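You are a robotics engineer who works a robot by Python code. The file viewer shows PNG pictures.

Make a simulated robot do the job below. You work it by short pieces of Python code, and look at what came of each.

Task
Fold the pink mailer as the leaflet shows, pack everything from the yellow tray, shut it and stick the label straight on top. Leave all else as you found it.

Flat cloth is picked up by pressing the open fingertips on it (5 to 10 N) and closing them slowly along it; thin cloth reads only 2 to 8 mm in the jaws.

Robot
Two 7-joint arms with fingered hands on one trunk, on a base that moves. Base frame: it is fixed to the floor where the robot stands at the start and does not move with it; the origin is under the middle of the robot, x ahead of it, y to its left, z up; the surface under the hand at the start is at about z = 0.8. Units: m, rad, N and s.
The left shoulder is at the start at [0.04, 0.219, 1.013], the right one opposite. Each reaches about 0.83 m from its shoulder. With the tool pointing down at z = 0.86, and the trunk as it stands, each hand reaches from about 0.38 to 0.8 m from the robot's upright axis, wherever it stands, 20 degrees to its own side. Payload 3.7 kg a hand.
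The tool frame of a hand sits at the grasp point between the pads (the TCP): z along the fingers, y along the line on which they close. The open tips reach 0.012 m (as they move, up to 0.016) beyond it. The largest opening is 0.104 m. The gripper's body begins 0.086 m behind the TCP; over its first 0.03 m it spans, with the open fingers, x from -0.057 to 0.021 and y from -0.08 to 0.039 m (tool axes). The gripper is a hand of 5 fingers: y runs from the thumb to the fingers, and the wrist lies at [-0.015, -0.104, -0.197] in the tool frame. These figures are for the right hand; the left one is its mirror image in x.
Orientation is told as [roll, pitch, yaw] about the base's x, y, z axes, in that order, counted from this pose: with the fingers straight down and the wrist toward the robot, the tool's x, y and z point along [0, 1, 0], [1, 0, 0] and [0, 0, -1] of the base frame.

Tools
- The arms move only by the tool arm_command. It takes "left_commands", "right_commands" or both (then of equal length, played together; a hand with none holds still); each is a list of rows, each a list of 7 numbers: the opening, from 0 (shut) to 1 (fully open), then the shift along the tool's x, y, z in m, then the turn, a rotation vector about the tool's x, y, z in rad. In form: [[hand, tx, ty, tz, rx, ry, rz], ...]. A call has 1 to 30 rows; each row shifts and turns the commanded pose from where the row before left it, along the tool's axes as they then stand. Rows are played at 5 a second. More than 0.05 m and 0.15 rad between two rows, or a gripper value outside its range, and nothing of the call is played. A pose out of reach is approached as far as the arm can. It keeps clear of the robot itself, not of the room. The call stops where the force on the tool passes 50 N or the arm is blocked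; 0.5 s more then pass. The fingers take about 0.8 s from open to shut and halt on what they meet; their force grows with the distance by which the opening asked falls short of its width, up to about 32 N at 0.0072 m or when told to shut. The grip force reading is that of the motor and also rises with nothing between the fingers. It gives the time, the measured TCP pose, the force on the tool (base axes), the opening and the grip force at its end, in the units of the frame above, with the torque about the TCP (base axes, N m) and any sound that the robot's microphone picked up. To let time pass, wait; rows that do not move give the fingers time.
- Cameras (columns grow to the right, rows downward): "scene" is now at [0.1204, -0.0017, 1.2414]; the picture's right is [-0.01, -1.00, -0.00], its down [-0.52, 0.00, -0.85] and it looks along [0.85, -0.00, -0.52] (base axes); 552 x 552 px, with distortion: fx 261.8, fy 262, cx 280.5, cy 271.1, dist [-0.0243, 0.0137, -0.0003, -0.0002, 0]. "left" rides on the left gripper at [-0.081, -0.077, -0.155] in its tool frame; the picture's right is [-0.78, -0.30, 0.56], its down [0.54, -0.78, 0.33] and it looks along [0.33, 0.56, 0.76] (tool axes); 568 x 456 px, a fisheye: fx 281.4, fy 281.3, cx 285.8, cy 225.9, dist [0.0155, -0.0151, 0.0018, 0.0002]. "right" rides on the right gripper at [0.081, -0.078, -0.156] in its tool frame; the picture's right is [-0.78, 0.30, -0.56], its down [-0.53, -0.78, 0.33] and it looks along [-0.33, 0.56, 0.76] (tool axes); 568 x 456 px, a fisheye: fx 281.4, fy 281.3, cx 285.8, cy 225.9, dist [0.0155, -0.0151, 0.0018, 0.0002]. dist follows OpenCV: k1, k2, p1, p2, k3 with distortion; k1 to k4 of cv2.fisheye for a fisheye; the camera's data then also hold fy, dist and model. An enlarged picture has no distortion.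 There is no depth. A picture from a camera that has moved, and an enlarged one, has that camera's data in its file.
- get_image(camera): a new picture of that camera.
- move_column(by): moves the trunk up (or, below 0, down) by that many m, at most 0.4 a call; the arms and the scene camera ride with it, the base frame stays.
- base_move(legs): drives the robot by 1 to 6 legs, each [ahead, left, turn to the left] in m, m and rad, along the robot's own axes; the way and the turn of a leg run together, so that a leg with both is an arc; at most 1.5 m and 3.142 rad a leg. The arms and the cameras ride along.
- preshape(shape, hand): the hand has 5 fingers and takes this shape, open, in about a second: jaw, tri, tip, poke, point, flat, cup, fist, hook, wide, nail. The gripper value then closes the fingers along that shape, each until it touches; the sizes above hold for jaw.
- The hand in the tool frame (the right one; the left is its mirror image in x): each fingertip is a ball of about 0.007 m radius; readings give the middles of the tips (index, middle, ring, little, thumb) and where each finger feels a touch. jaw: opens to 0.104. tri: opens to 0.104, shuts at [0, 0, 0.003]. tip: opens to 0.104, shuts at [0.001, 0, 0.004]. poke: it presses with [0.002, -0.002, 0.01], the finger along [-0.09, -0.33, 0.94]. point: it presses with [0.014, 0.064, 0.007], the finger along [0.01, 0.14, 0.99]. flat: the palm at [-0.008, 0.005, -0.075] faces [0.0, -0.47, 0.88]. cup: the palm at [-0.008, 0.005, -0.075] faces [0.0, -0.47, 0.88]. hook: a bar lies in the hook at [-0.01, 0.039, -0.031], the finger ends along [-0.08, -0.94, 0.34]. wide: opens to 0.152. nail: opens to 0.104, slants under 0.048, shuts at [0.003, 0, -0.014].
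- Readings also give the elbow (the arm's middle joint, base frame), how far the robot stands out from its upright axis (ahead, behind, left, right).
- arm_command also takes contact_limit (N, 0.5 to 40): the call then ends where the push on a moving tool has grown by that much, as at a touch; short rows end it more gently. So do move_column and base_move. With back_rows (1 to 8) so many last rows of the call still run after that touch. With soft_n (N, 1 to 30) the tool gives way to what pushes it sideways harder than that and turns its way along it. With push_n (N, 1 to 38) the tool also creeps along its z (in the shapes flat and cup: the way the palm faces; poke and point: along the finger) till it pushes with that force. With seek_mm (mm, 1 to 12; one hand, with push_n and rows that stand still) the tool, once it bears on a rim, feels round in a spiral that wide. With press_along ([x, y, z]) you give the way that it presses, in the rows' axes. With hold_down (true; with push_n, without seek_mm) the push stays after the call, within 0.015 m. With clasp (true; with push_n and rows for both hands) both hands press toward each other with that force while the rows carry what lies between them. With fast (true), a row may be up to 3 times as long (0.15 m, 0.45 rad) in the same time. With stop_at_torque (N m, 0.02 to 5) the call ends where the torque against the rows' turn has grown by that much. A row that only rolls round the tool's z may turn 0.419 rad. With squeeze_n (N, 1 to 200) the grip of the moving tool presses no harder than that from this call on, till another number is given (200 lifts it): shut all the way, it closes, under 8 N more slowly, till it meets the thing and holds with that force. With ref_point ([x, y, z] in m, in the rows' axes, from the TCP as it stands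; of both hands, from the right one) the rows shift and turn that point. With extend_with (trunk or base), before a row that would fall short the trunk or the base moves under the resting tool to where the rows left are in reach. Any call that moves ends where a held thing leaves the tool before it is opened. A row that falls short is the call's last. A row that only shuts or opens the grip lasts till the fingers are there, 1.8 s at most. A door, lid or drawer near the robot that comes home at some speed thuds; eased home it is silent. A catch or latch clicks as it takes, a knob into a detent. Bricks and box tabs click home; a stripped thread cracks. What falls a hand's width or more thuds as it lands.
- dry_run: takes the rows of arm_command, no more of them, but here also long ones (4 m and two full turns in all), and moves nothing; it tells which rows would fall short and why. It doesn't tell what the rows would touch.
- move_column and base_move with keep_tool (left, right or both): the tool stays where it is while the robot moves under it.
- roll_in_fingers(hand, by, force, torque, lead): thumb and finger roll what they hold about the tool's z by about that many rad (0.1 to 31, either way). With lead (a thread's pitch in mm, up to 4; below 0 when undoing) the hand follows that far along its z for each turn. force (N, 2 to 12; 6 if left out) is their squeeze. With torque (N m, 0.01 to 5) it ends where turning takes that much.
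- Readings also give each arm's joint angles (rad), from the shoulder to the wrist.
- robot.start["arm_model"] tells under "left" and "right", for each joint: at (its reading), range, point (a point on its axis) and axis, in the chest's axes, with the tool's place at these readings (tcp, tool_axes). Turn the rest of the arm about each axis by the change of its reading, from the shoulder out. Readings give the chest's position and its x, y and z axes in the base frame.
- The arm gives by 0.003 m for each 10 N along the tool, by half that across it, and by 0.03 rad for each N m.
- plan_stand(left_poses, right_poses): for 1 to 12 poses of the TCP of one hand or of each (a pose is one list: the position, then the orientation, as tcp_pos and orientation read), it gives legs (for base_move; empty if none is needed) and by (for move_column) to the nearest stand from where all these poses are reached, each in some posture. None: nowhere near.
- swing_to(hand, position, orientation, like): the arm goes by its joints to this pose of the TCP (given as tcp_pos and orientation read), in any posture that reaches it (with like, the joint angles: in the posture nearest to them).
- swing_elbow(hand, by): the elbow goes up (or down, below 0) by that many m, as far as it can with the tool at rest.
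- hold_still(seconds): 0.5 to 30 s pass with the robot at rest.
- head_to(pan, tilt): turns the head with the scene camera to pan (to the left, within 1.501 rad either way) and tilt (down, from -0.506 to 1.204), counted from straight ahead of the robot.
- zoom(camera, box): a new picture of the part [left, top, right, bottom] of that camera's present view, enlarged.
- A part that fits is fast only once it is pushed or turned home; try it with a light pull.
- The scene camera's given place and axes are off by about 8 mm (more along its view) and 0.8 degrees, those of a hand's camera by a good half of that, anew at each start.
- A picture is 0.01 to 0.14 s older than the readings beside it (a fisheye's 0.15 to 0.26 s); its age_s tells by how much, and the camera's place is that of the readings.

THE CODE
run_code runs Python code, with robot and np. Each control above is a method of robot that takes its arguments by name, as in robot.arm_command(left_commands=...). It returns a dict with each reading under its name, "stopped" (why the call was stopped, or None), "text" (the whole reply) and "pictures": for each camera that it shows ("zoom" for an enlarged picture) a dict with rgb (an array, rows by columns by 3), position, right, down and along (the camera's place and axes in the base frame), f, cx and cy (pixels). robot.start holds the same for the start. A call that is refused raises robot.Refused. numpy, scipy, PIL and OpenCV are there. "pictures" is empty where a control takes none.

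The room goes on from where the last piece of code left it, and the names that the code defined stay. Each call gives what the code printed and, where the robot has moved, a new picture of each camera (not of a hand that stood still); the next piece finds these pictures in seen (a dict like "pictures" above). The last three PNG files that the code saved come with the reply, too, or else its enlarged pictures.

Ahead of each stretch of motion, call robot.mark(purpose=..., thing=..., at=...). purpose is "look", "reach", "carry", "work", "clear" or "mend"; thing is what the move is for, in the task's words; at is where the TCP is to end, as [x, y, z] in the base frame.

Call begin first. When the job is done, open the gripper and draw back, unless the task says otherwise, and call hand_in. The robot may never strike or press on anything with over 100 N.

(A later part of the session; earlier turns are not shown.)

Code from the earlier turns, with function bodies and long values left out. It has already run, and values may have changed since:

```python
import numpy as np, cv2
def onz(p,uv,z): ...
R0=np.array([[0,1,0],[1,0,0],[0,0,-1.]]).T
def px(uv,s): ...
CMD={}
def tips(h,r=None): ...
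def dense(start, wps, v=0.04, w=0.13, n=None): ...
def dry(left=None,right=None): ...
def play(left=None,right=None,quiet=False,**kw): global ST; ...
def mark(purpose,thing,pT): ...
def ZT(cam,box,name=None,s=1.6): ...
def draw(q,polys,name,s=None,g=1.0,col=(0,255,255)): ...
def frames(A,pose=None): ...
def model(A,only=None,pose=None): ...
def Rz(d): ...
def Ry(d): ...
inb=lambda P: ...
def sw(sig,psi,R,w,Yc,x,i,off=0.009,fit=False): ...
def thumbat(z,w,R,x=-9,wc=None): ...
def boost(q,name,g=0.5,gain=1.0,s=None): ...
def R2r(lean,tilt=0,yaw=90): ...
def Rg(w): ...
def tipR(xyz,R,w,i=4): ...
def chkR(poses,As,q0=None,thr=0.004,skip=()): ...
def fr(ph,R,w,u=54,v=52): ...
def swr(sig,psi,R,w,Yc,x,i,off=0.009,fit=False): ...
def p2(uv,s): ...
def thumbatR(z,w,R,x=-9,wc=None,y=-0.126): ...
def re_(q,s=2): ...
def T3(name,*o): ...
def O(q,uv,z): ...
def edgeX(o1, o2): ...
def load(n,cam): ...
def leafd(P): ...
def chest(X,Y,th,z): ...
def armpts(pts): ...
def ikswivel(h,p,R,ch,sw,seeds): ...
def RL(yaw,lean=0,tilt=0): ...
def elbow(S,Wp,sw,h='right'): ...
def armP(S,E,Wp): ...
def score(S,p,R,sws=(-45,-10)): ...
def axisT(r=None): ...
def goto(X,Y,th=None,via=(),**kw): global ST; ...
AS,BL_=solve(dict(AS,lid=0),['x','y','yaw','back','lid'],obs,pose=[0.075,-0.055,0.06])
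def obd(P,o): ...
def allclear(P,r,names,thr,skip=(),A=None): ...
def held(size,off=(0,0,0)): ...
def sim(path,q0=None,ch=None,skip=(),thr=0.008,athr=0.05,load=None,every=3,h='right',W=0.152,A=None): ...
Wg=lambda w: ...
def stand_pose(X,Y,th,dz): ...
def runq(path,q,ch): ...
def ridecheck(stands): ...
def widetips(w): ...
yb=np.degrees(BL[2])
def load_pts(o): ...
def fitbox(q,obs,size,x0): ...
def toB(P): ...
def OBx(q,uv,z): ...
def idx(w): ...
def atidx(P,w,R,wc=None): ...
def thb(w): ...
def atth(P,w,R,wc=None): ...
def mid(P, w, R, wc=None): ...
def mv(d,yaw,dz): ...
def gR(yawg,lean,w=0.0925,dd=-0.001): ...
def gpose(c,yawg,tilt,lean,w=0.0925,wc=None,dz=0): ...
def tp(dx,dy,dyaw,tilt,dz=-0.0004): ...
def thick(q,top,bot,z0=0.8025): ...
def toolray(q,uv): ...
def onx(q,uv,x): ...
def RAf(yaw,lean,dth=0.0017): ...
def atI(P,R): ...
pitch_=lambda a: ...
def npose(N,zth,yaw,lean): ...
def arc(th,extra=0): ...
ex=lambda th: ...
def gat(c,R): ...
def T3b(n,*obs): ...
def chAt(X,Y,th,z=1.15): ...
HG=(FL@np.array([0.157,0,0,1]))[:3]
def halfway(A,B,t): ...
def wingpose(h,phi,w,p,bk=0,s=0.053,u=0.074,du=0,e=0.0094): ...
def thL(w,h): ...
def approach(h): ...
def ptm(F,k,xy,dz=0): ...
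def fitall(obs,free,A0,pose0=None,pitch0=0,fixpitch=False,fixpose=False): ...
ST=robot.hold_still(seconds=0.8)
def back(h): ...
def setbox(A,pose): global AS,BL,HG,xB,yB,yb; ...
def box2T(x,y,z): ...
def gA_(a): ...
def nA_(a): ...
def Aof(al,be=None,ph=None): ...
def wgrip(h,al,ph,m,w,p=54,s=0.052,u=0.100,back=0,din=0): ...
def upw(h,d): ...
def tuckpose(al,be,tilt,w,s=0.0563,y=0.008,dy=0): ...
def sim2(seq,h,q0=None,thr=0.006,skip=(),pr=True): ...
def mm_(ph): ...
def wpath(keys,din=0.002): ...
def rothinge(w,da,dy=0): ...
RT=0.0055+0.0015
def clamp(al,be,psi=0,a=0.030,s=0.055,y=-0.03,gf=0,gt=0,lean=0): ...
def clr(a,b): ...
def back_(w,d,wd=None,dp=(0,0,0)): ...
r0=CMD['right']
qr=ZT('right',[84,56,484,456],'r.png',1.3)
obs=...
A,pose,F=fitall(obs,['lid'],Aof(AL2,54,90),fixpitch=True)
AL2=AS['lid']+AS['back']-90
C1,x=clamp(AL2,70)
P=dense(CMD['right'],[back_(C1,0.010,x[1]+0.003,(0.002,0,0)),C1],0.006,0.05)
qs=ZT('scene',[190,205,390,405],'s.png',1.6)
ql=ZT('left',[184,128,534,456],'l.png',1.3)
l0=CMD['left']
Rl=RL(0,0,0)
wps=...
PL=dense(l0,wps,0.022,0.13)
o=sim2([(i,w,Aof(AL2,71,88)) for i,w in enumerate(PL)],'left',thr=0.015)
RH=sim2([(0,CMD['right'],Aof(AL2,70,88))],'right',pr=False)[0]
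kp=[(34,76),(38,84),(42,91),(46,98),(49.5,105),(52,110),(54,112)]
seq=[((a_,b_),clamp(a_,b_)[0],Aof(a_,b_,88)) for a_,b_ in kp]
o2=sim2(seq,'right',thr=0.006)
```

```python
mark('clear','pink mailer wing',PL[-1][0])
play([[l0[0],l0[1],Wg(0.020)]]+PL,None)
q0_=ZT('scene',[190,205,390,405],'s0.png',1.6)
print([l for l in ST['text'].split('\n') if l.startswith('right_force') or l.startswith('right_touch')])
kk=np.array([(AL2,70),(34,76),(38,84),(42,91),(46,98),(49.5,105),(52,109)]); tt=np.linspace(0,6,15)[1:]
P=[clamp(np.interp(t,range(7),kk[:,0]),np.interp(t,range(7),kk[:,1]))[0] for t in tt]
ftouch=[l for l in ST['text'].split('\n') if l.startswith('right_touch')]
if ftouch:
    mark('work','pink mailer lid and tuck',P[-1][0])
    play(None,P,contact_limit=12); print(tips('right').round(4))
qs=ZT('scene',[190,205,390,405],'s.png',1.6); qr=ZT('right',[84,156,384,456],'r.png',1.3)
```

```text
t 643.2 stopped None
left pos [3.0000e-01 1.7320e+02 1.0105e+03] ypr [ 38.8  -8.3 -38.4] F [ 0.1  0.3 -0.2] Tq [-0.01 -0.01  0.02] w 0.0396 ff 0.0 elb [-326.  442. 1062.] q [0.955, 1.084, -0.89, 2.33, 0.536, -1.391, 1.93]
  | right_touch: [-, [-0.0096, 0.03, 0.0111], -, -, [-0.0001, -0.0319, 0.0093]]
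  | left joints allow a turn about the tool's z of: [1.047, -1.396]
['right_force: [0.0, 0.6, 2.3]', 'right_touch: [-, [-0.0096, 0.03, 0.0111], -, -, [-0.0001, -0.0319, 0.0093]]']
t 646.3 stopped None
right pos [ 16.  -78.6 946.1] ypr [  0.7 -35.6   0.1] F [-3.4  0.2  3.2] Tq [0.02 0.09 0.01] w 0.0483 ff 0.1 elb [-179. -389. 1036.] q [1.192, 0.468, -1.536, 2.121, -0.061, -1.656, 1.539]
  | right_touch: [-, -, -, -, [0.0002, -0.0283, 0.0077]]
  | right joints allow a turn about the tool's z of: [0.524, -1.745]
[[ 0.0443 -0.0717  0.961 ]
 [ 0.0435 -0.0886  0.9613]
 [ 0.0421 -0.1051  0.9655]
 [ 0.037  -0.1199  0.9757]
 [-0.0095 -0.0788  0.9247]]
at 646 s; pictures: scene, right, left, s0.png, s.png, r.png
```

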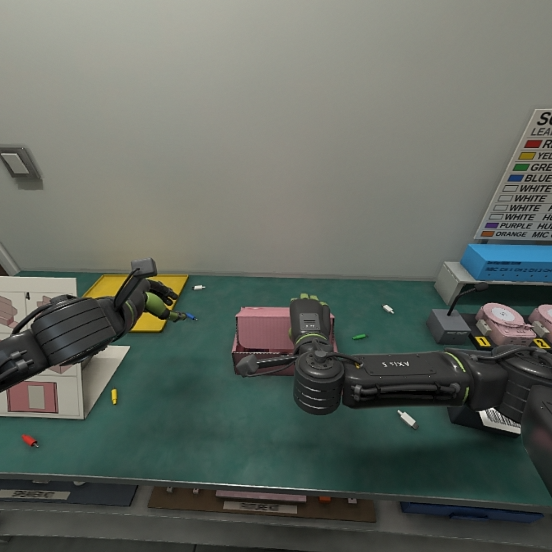

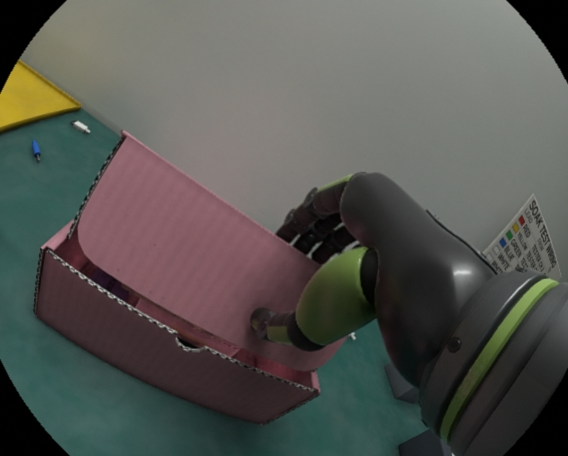

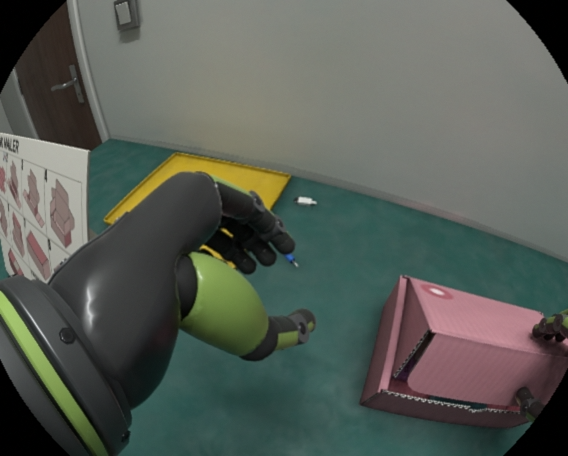

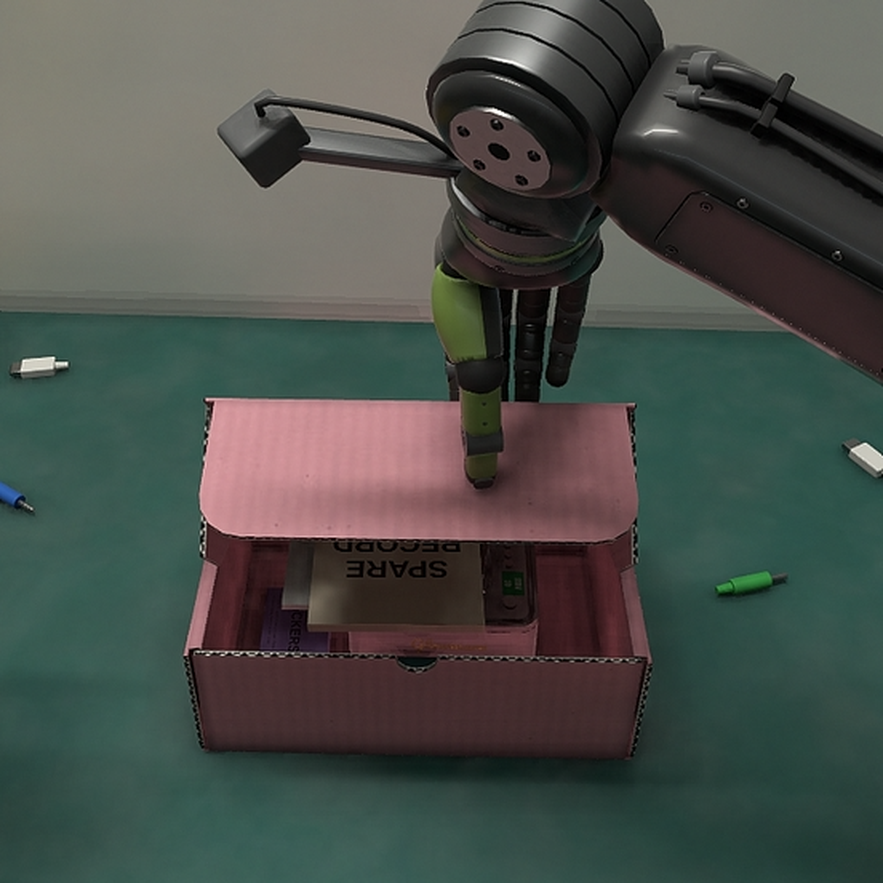

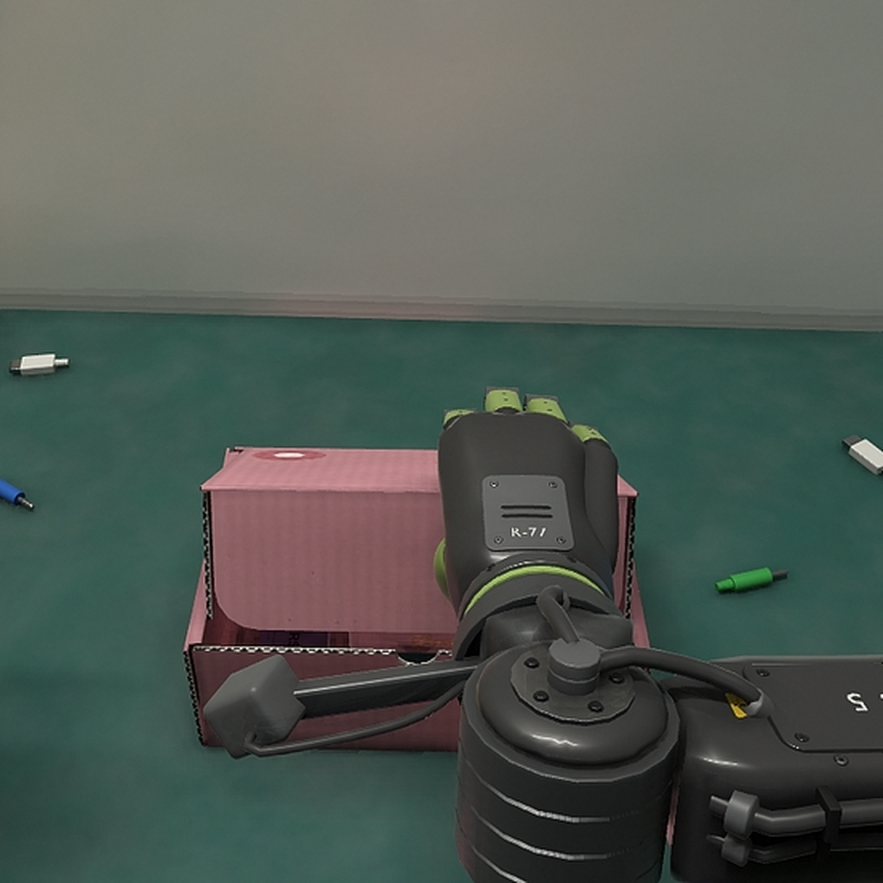

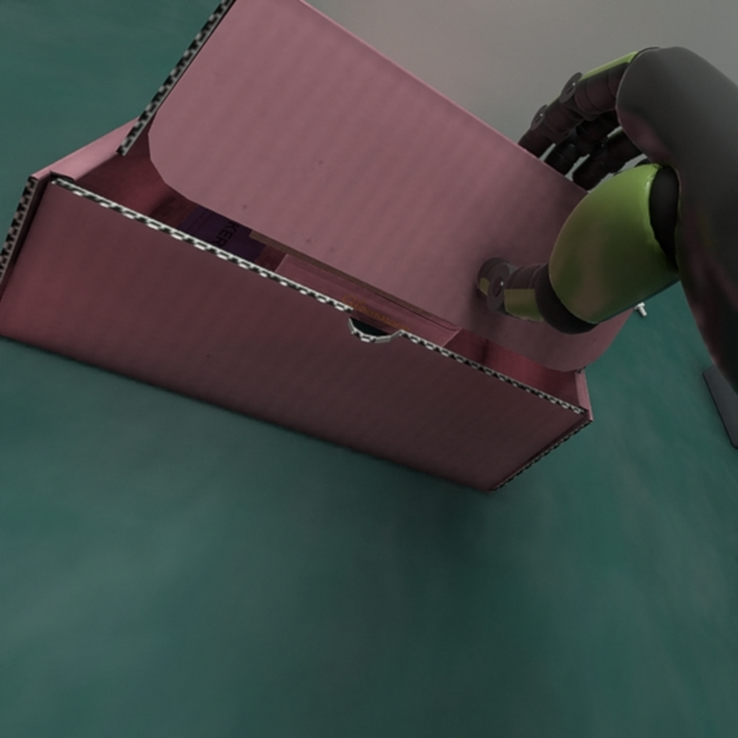

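```python
ql=ZT('left',[345,255,545,455],'l.png',1.6); qr=ZT('right',[20,110,340,430],'r.png',1.3)
```

```text
at 646 s; pictures: l.png, r.png
```

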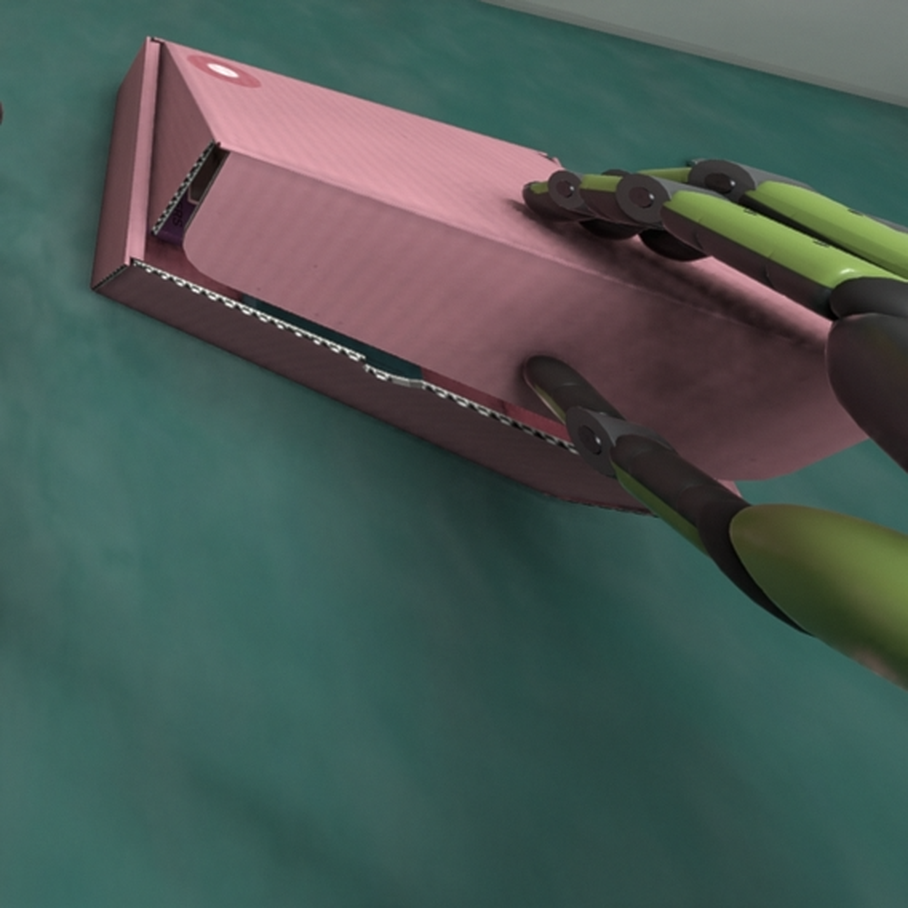

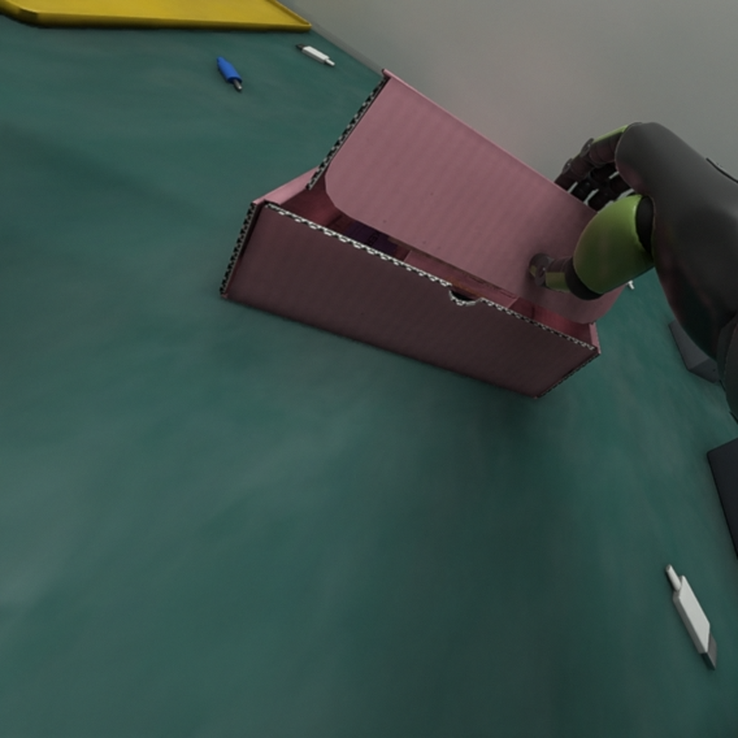

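```python
obs=[(qs,(202,489),'lid',(299.5,106.6)),(qs,(637,494),'lid',(299.5,-106.6)),(qs,(192,649),'front',(-156.7,115.3)),(qs,(208,745),'front',(-74.2,115.3)),
(ql,(217,144),'lid',(299.5,106.6)),(ql,(135,262),'front',(-156.7,115.3)),(ql,(155,236),'wL',(268.4,180.5)),
(qr,(385,71),'lid',(299.5,106.6)),(qr,(266,204),'front',(-156.7,115.3)),(qr,(593,349),'front',(-156.7,-115.3)),(qr,(227,298),'front',(-74.2,115.3)),(qr,(534,397),'front',(-74.2,-115.3)),(qr,(308,188),'wL',(268.4,180.5))]
A,pose,F=fitall(obs,['lid','wL'],Aof(52,108,88),fixpitch=True)
def edgefit(A,pose,eo,key='tuck',rng=np.arange(95,120,0.5),xy=((376,-88),(376,88))):
    for q,uv in eo:
        d=onz(q,px(uv,q['s']),0.5)-q['position']; d/=np.linalg.norm(d); e=[]
        for b in rng:
            F_=frames(dict(A,**{key:b}),pose); a_,b_=ptm(F_,key,xy[0]),ptm(F_,key,xy[1]); n=np.cross(d,b_-a_); n/=np.linalg.norm(n); e.append(abs((a_-q['position'])@n))
        print(uv,rng[np.argmin(e)],round(min(e)*1000,1))
edgefit(A,pose,[(qs,(300,630)),(qs,(400,631)),(ql,(300,318)),(ql,(450,381)),(qr,(400,242)),(qr,(500,290))])
A['tuck']=106
draw(ql,model(A,pose=pose),'l.png'); draw(qr,model(A,pose=pose),'r.png')
```

```text
pose [ 55.7 -47.    0.2] pitch -0.0 {'lid': 56.3, 'wL': 89.7} res [1.4 2.5 1.1 1.3 3.  3.7 3.  2.5 1.9 4.9 1.1 3.7 2.9]
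(300, 630) 102.0 0.1
(400, 631) 102.0 0.0
(300, 318) 103.0 0.2
(450, 381) 102.5 0.1
(400, 242) 98.5 0.0
(500, 290) 96.5 0.1
at 646 s; pictures: l.png, r.png
```

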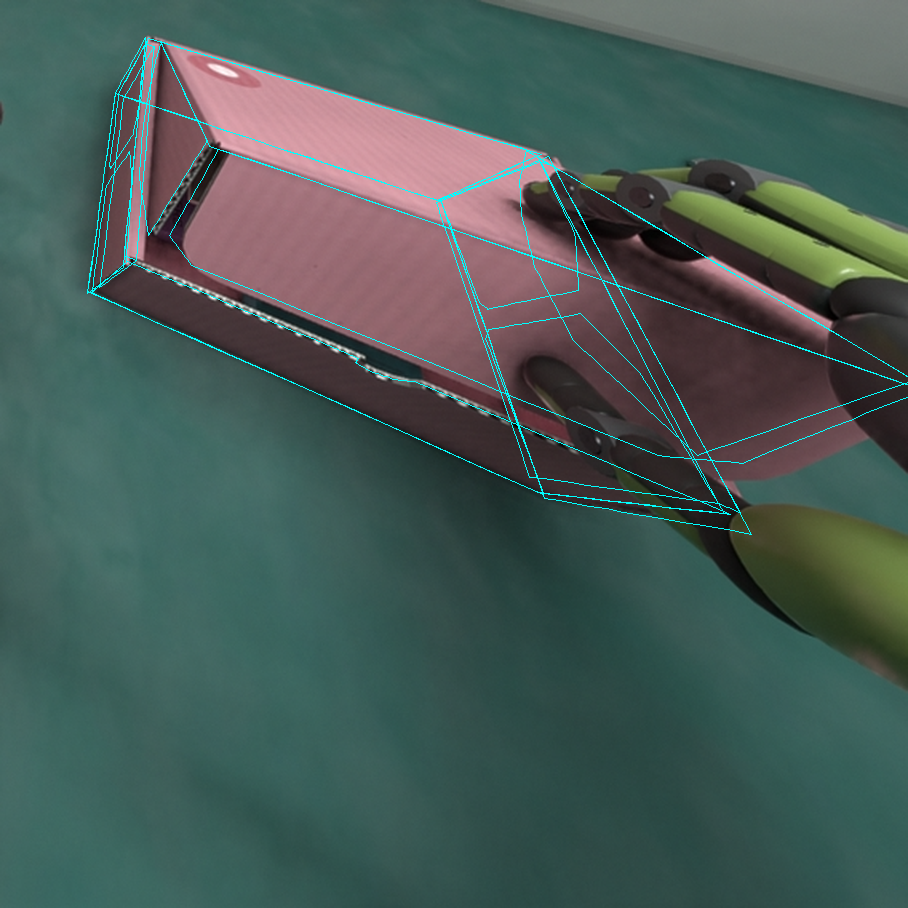

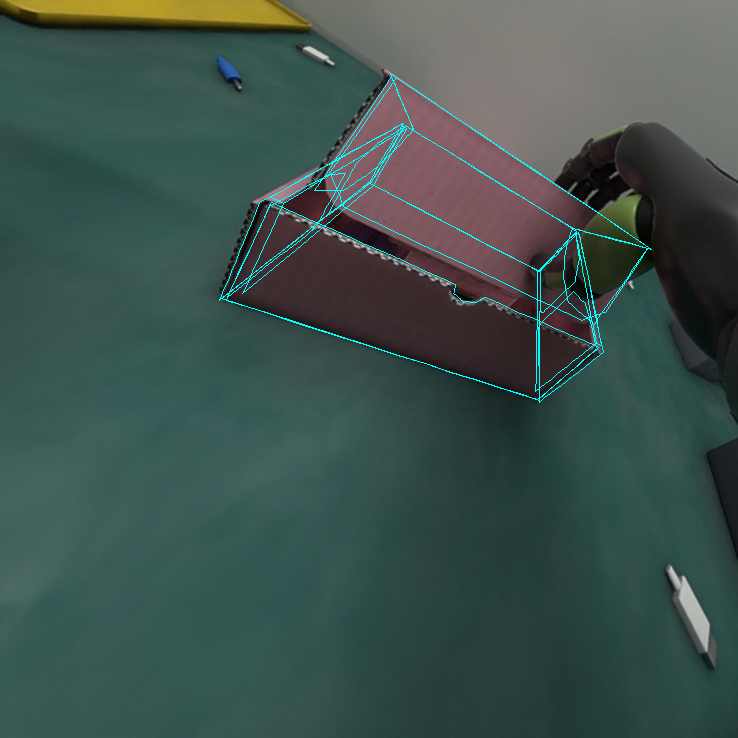

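```python
A['tuck']=103.5; setbox(A,pose); AL3=AS['lid']+AS['back']-90; print(AL3,HG)
t=tips('right'); CR=HG+0.1425*gA_(AL3)
print('finger gap',[round(-(p-HG)@nA_(AL3)*1000,1) for p in t[:4]],'a',round((0.1425-(t[1]-HG)@gA_(AL3))*1000,1),'thumb',round(-(t[4]-CR)@nA_(AL3+103.5)*1000,1),'s',round((t[4]-CR)@gA_(AL3+103.5)*1000,1))
tc=CMD['right'][0]+widetips(CMD['right'][2]*0.152+0.001)@CMD['right'][1].T; print(((t-tc)*1000).round(1)); print(CMD['right'][0],CMD['right'][2]*0.152)
for a_,b_ in [(AL3,103.5),(AL3,110),(56,110),(58,110),(60,110),(63,109)]:
    F_=frames(Aof(a_,b_,88)); t_=ptm(F_,'tuck',(376,0)); f_=ptm(F_,'front',(-156.7,0)); print(a_,b_,((t_-f_)*1000).round(1))
```

```text
54.44308420382748 [ 0.13261432 -0.04670993  0.88375709]
finger gap [np.float64(11.4), np.float64(11.2), np.float64(13.7), np.float64(19.0)] a 24.8 thumb 8.6 s 48.7
[[-2.1  0.7  2.5]
 [-3.3  0.8  3.2]
 [-3.4  0.9  3.5]
 [-0.4  1.1  3. ]
 [-3.5  0.1  3. ]]
[ 0.0188833  -0.07870359  0.94287266] 0.048067916107762954
54.44308420382748 103.5 [ 3.6  0.  12.3]
54.44308420382748 110 [11.8  0.   9.5]
56 110 [11.6  0.   5.8]
58 110 [11.5  0.   1. ]
60 110 [11.5  0.  -3.8]
63 109 [ 10.6   0.  -10.8]
at 646 s; pictures: none, as the robot has not moved
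```

```python
FF=np.array([0.003,0,-0.003])
def cl2(a_,b_,gf=0.0,gt=0.0012):
    w,x=clamp(a_,b_,a=0.026,s=0.049,y=-0.032,gf=gf,gt=gt); w[0]=w[0]+FF; return w,x
w,x=cl2(55,110.5); print(w[0],x)
P=dense(CMD['right'],[w],0.002,0.02); print(len(P))
mark('work','pink mailer tuck',w[0])
play(None,P,contact_limit=10); print(tips('right').round(4))
qs=ZT('scene',[190,205,390,405],'s.png',1.6); ql=ZT('left',[345,255,545,455],'l.png',1.6); qr=ZT('right',[20,110,340,430],'r.png',1.3)
```

```text
[ 0.02005108 -0.07919353  0.93784254] [39.4840541   0.04315556]
4
t 647.5 stopped None
right pos [ 18.2 -77.9 941.7] ypr [  0.6 -39.4  -0.2] F [-4.1  1.6  4.6] Tq [-0.01  0.02 -0.02] w 0.0424 ff 5.2 elb [-179. -389. 1031.] q [1.169, 0.464, -1.578, 2.108, -0.169, -1.655, 1.566]
  | right_touch: [[0.0062, 0.0224, 0.0053], [-0.0111, 0.0221, 0.0049], [-0.0273, 0.0211, 0.0021], -, [0.0006, -0.025, 0.0064]]
  | right joints allow a turn about the tool's z of: [1.222, -1.745]
[[ 0.0419 -0.0713  0.9566]
 [ 0.0424 -0.0885  0.9559]
 [ 0.0388 -0.1051  0.959 ]
 [ 0.0312 -0.1197  0.9678]
 [-0.0019 -0.0784  0.9207]]
at 647 s; pictures: scene, right, s.png, l.png, r.png
```

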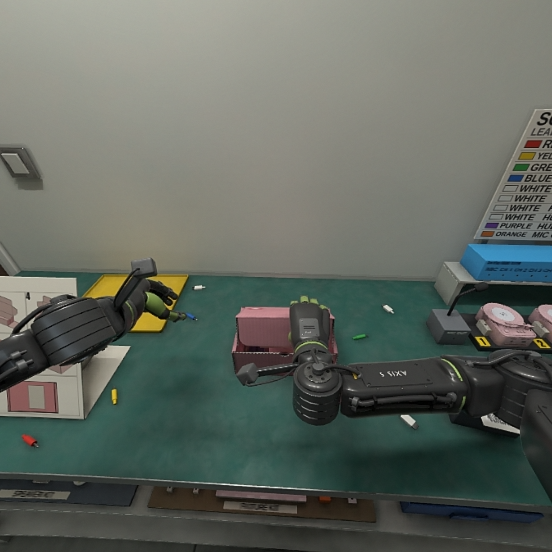

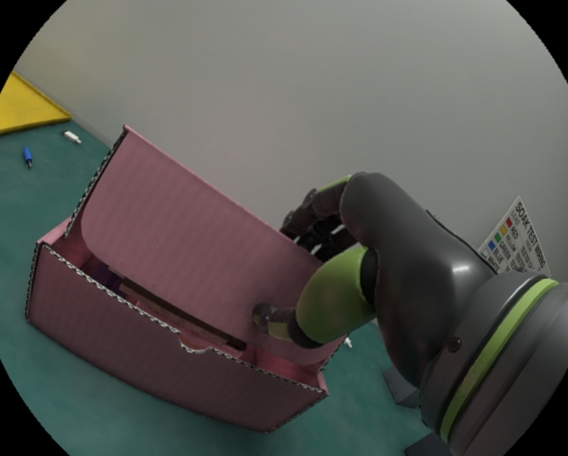

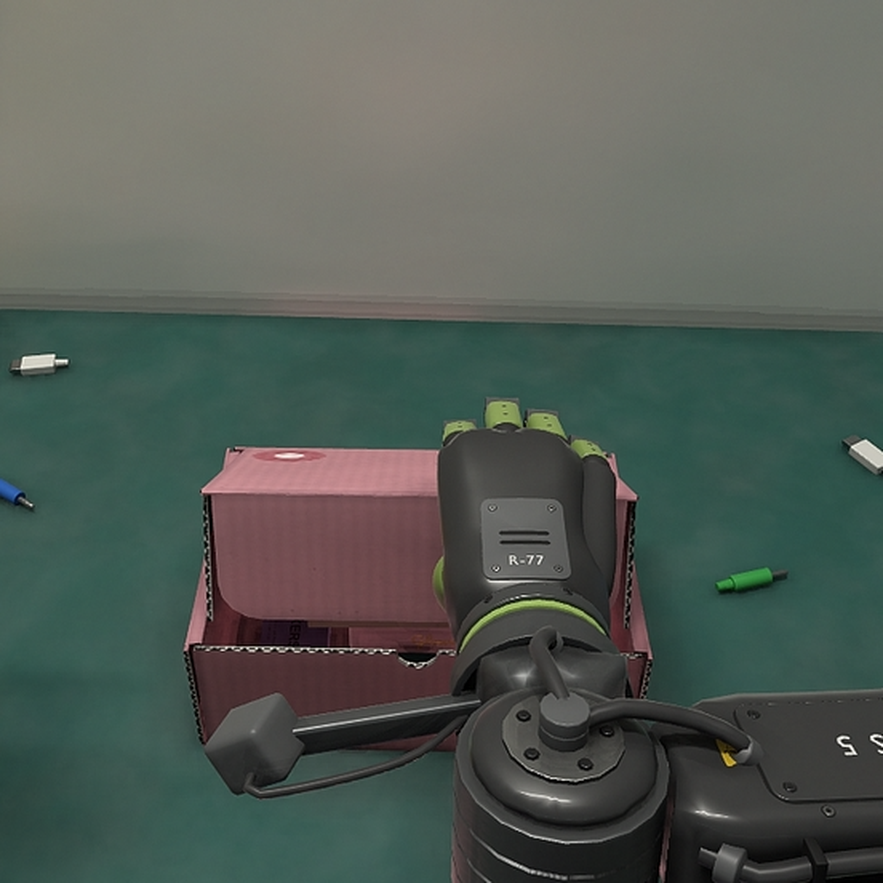

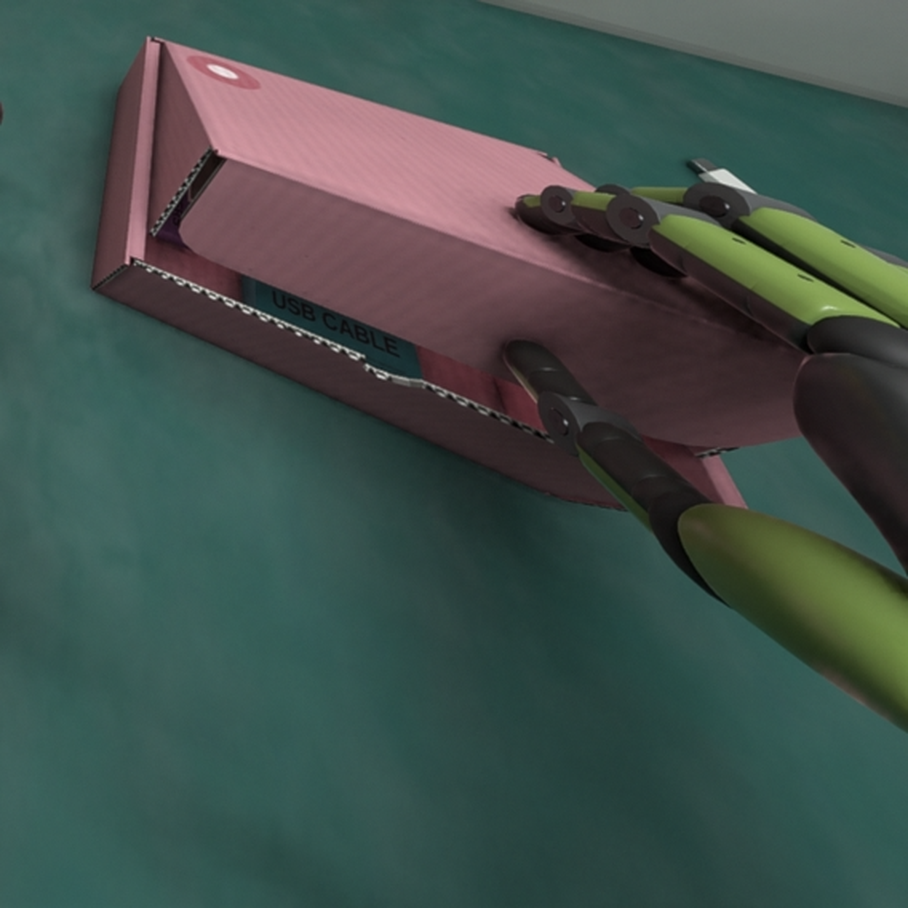

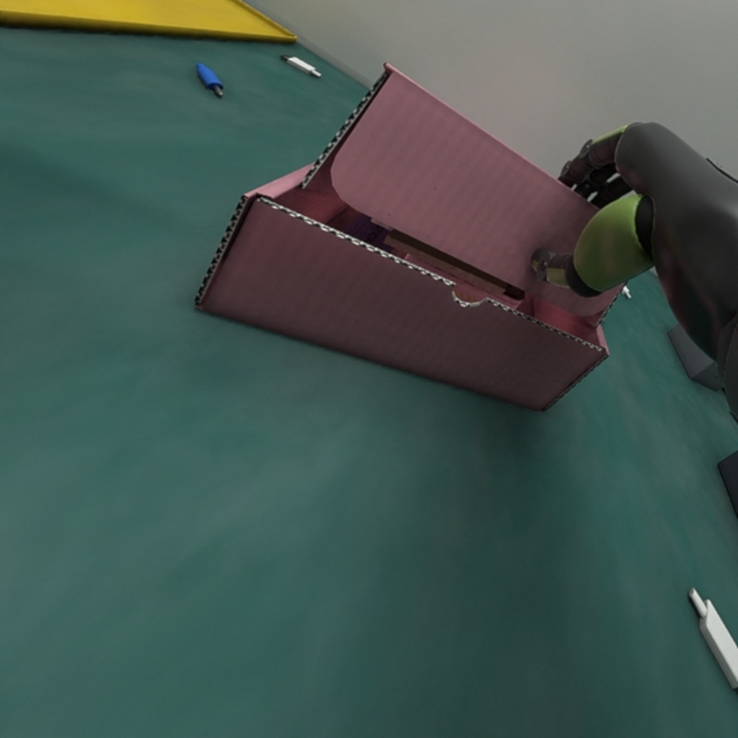

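```python
def fpress(al,T,w,a=0.026,gf=0,y=-0.032):
    R=Rz(yb)@Ry(-T)@R0; t=widetips(w+0.001); Pf=HG+(0.1425-a)*gA_(al)-(RT+gf)*nA_(al); p=Pf-R@t[1]; p=p+yB*(y-(p-HG)@yB)
    return [p,R,Wg(w)]
kk=[(56.5,110.2),(58,109.8),(59.5,109.3),(61,108.7),(62.5,108),(64,107.2)]
P=[cl2(*k)[0] for k in kk]
for p in P: p[2]=CMD['right'][2]
seq=[(k,p,Aof(k[0],k[1],88)) for k,p in zip(kk,P)]
kb=[(64.5,44,0.050),(65,39,0.058),(66,34,0.064),(68,31,0.068),(72,29,0.068),(78,28,0.068),(84,28,0.068),(90,28,0.068)]
PB=[fpress(*k) for k in kb]
seq+=[(k,p,Aof(k[0],min(102,184-k[0]),88)) for k,p in zip(kb,PB)]
sim2(seq,'right',thr=0.012)
mark('work','pink mailer lid and tuck',P[-1][0])
play(None,P,contact_limit=7); print(tips('right').round(4))
qs=ZT('scene',[190,205,390,405],'s.png',1.6); ql=ZT('left',[345,255,545,455],'l.png',1.6); qr=ZT('right',[20,110,340,430],'r.png',1.3)
```

```text
(56.5, 110.2) [ 18 -79 935] [ 1.15  0.47 -1.6   2.1  -0.22 -1.64  1.59] e0 wr [-189  -95 1016] el [-184 -388 1025] {'lid': 'middle3 -3', 'tuck': 'thumb3 -5'} 
(58, 109.8) [ 17 -79 932] [ 1.14  0.47 -1.62  2.1  -0.26 -1.65  1.6 ] e0 wr [-193  -95 1009] el [-185 -388 1022] {'lid': 'middle3 -3', 'tuck': 'thumb3 -5'} 
(59.5, 109.3) [ 15 -79 929] [ 1.13  0.47 -1.63  2.09 -0.29 -1.65  1.61] e0 wr [-195  -95 1002] el [-186 -388 1019] {'lid': 'middle3 -3', 'tuck': 'thumb3 -5'} 
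(61, 108.7) [ 14 -79 926] [ 1.12  0.47 -1.65  2.09 -0.33 -1.66  1.63] e0 wr [-198  -95  995] el [-188 -388 1016] {'lid': 'middle3 -3', 'tuck': 'thumb3 -5'} 
(62.5, 108) [ 13 -79 923] [ 1.11  0.47 -1.67  2.08 -0.36 -1.66  1.64] e0 wr [-201  -95  988] el [-189 -387 1014] {'front': 'thumb3 9', 'lid': 'middle3 -3', 'tuck': 'thumb3 -5'} 
(64, 107.2) [ 11 -79 920] [ 1.1   0.46 -1.68  2.08 -0.39 -1.66  1.65] e0 wr [-203  -95  981] el [-190 -387 1011] {'front': 'thumb3 6', 'lid': 'middle3 -4', 'tuck': 'thumb3 -5'} 
(64.5, 44, 0.05) [  4 -79 921] [ 1.11  0.47 -1.66  2.11 -0.35 -1.68  1.63] e0 wr [-208  -95  990] el [-190 -387 1012] {'front': 'thumb3 3', 'lid': 'middle3 -1', 'tuck': 'thumb3 1'} 
(65, 39, 0.058) [ -1 -79 919] [ 1.12  0.47 -1.62  2.13 -0.23 -1.69  1.6 ] e0 wr [-206  -95 1007] el [-188 -388 1016] {'front': 'thumb3 7', 'lid': 'middle3 -1', 'tuck': 'little3 9'} 
(66, 34, 0.064) [ -6 -79 919] [ 1.13  0.47 -1.57  2.15 -0.11 -1.69  1.57] e0 wr [-203  -95 1024] el [-186 -388 1020] {'lid': 'middle3 -1', 'tuck': 'little3 11'} 
(68, 31, 0.068) [-10 -79 916] [ 1.13  0.47 -1.55  2.15 -0.04 -1.7   1.55] e0 wr [-201  -95 1031] el [-186 -388 1020] {'lid': 'middle3 -1'} 
(72, 29, 0.068) [-14 -79 910] [ 1.13  0.47 -1.54  2.15 -0.01 -1.7   1.55] e0 wr [-201  -95 1032] el [-186 -388 1019] {'lid': 'middle3 -1'} 
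(78, 28, 0.068) [-18 -79 899] [ 1.11  0.47 -1.55  2.15 -0.02 -1.69  1.56] e0 wr [-203  -95 1024] el [-189 -388 1014] {'lid': 'middle3 -1'} 
(84, 28, 0.068) [-21 -79 887] [ 1.09  0.47 -1.57  2.14 -0.05 -1.68  1.57] e0 wr [-206  -95 1012] el [-192 -388 1008] {'lid': 'middle3 -1'} 
(90, 28, 0.068) [-22 -79 875] [ 1.07  0.47 -1.59  2.12 -0.08 -1.67  1.59] e0 wr [-207  -95 1000] el [-195 -388 1003] {'lid': 'middle3 -1'} 
t 649.1 stopped None
right pos [  9.8 -77.5 922.5] ypr [  0.3 -46.    0.1] F [-1.6 -0.6  3.3] Tq [-0.05  0.02 -0.01] w 0.0403 ff 1.3 elb [-188. -385. 1013.] q [1.108, 0.456, -1.689, 2.084, -0.394, -1.674, 1.651]
  | right_touch: [[0.0064, 0.0226, 0.0063], [-0.0114, 0.0223, 0.0067], [-0.0269, 0.0213, 0.0024], -, [-0.0003, -0.0263, 0.0079]]
  | right joints allow a turn about the tool's z of: [1.396, -1.92]
[[ 0.0316 -0.071   0.94  ]
 [ 0.0322 -0.0882  0.9393]
 [ 0.0283 -0.1048  0.9419]
 [ 0.0181 -0.121   0.9479]
 [-0.0081 -0.0776  0.8993]]
at 649 s; pictures: scene, right, s.png, l.png, r.png
```

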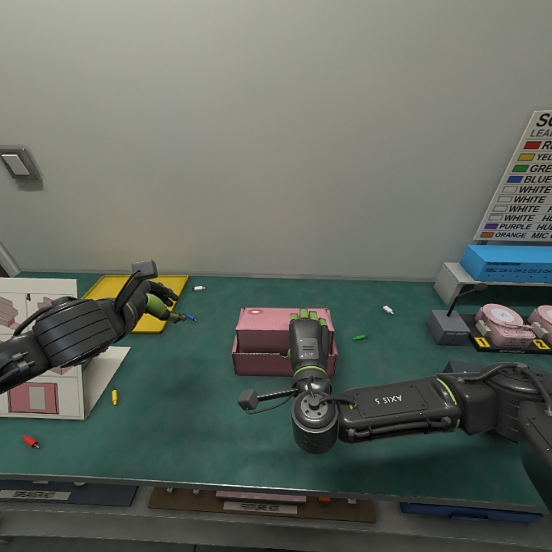

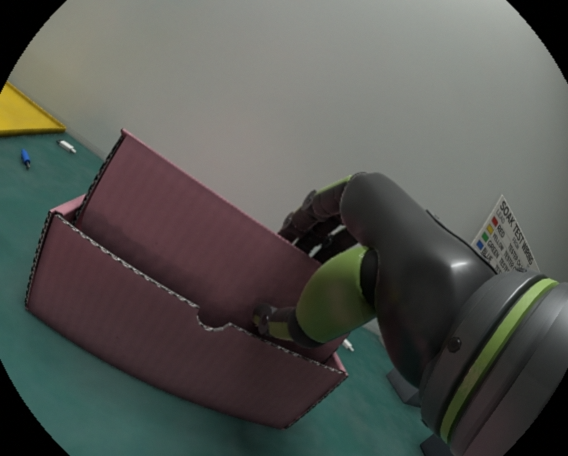

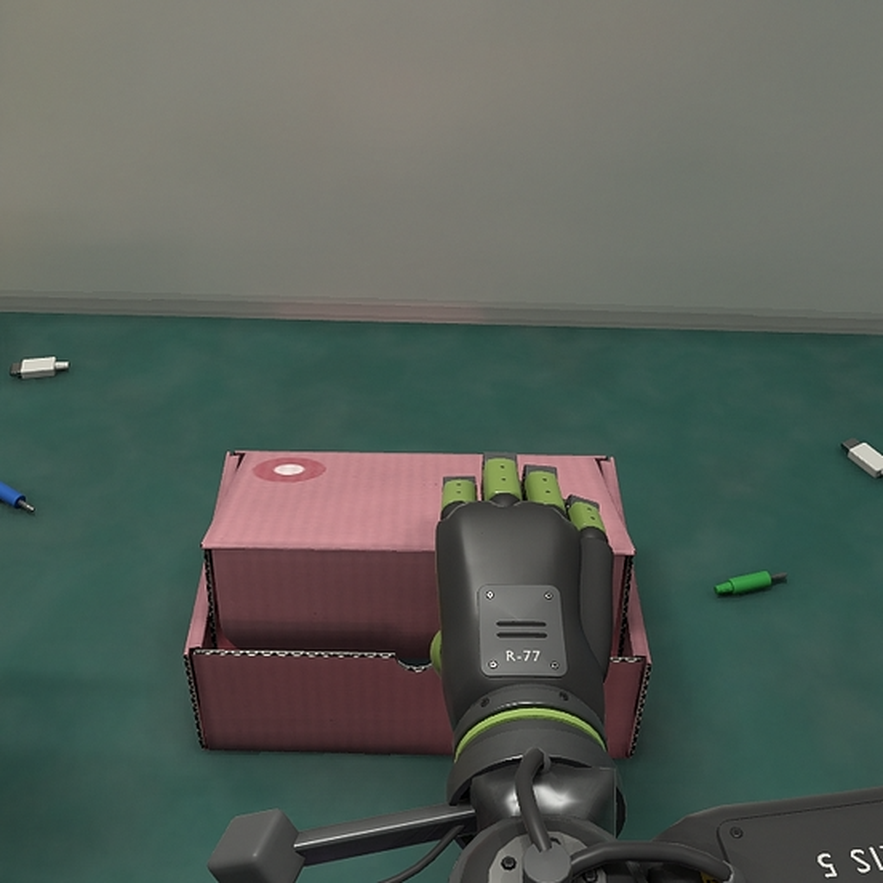

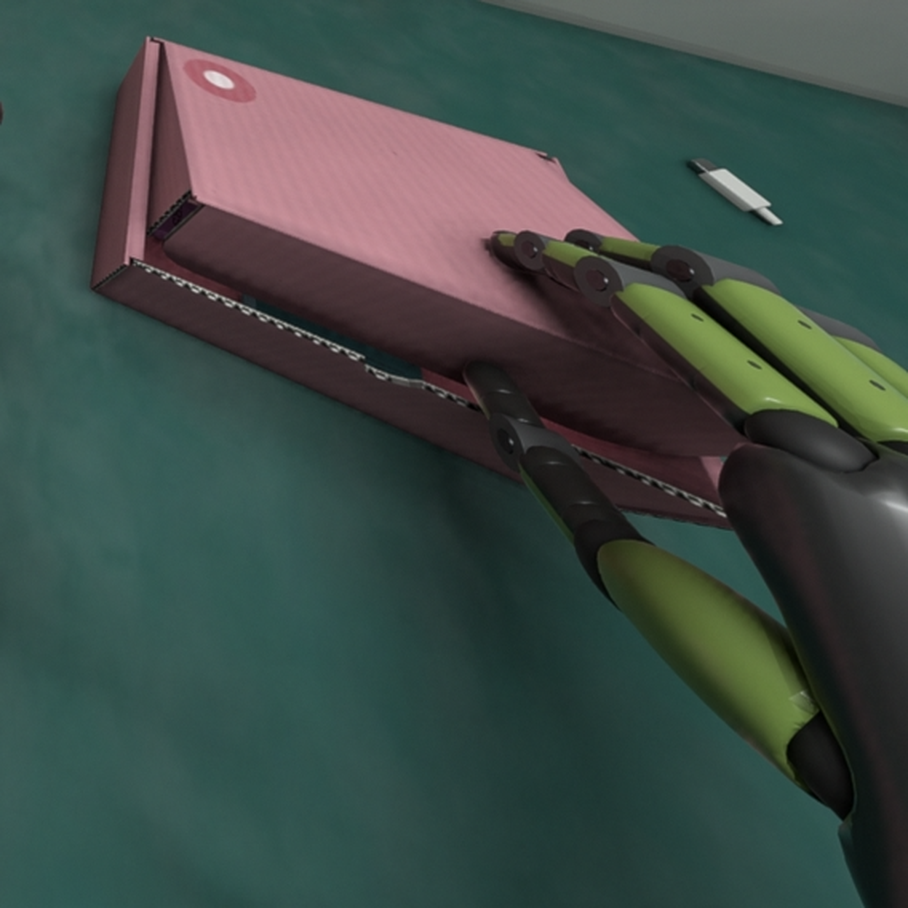

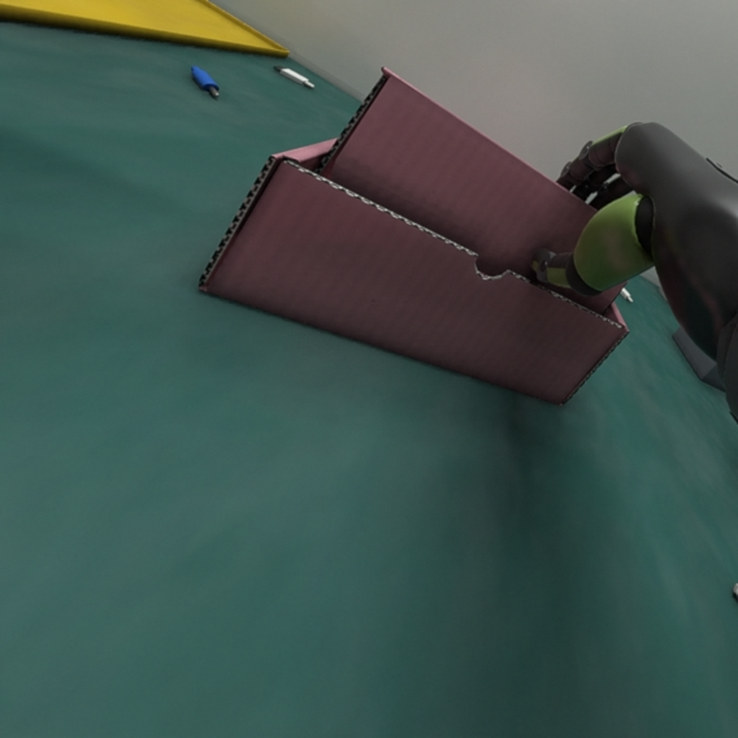

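```python
kb=[(64.3,41.5,0.047),(64.5,37,0.055),(65.5,33,0.062),(68,30,0.068),(71,29,0.068),(74,28,0.068),(77,28,0.068),(80,28,0.068),(83,28,0.068),(85.5,28,0.068),(87.5,28,0.068),(89,28,0.068)]
PB=[fpress(*k,gf=-0.002) for k in kb]
sim2([(k,p,Aof(k[0],min(102,184-k[0]),88)) for k,p in zip(kb[:5],PB)],'right',thr=0.012)
mark('work','pink mailer lid',PB[-1][0])
play(None,PB,contact_limit=9); print(tips('right').round(4))
qs=ZT('scene',[190,205,390,405],'s.png',1.6); ql=ZT('left',[345,255,545,455],'l.png',1.6); qr=ZT('right',[20,110,340,430],'r.png',1.3)
```

```text
(64.3, 41.5, 0.047) [  4 -79 921] [ 1.12  0.46 -1.65  2.11 -0.29 -1.68  1.62] e0 wr [-205  -95 1000] el [-187 -388 1017] {'front': 'thumb3 6', 'lid': 'middle3 -3', 'tuck': 'thumb3 2'} 
(64.5, 37, 0.055) [ -1 -79 921] [ 1.13  0.47 -1.61  2.13 -0.18 -1.68  1.59] e0 wr [-203  -95 1015] el [-186 -388 1021] {'front': 'thumb3 9', 'lid': 'middle3 -3', 'tuck': 'little3 8'} 
(65.5, 33, 0.062) [ -6 -79 919] [ 1.13  0.47 -1.57  2.14 -0.09 -1.69  1.57] e0 wr [-201  -95 1027] el [-185 -388 1023] {'lid': 'middle3 -3', 'tuck': 'little3 10'} 
(68, 30, 0.068) [-11 -79 915] [ 1.13  0.47 -1.55  2.15 -0.03 -1.7   1.56] e0 wr [-200  -95 1033] el [-185 -388 1023] {'lid': 'middle3 -3', 'tuck': 'little3 11'} 
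(71, 29, 0.068) [-14 -79 910] [ 1.13  0.47 -1.55  2.15 -0.02 -1.7   1.56] e0 wr [-201  -95 1032] el [-185 -388 1022] {'lid': 'middle3 -3'} 
t 652.5 stopped None
right pos [-22.6 -78.1 877.5] ypr [  0.4 -28.   -0.1] F [-0.2  1.3  1.5] Tq [-0.06 -0.14  0.06] w 0.0697 ff 0.1 elb [-195. -389. 1004.] q [1.072, 0.461, -1.599, 2.126, -0.077, -1.679, 1.593]
  | right_touch: [-, [-0.0112, 0.0413, 0.0119], -, -, -]
  | right joints allow a turn about the tool's z of: [1.047, -1.745]
[[ 0.0151 -0.0719  0.8937]
 [ 0.0152 -0.0886  0.8927]
 [ 0.0149 -0.1055  0.8967]
 [ 0.0107 -0.1213  0.9099]
 [-0.0589 -0.0784  0.8544]]
at 652 s; pictures: scene, right, s.png, l.png, r.png
```

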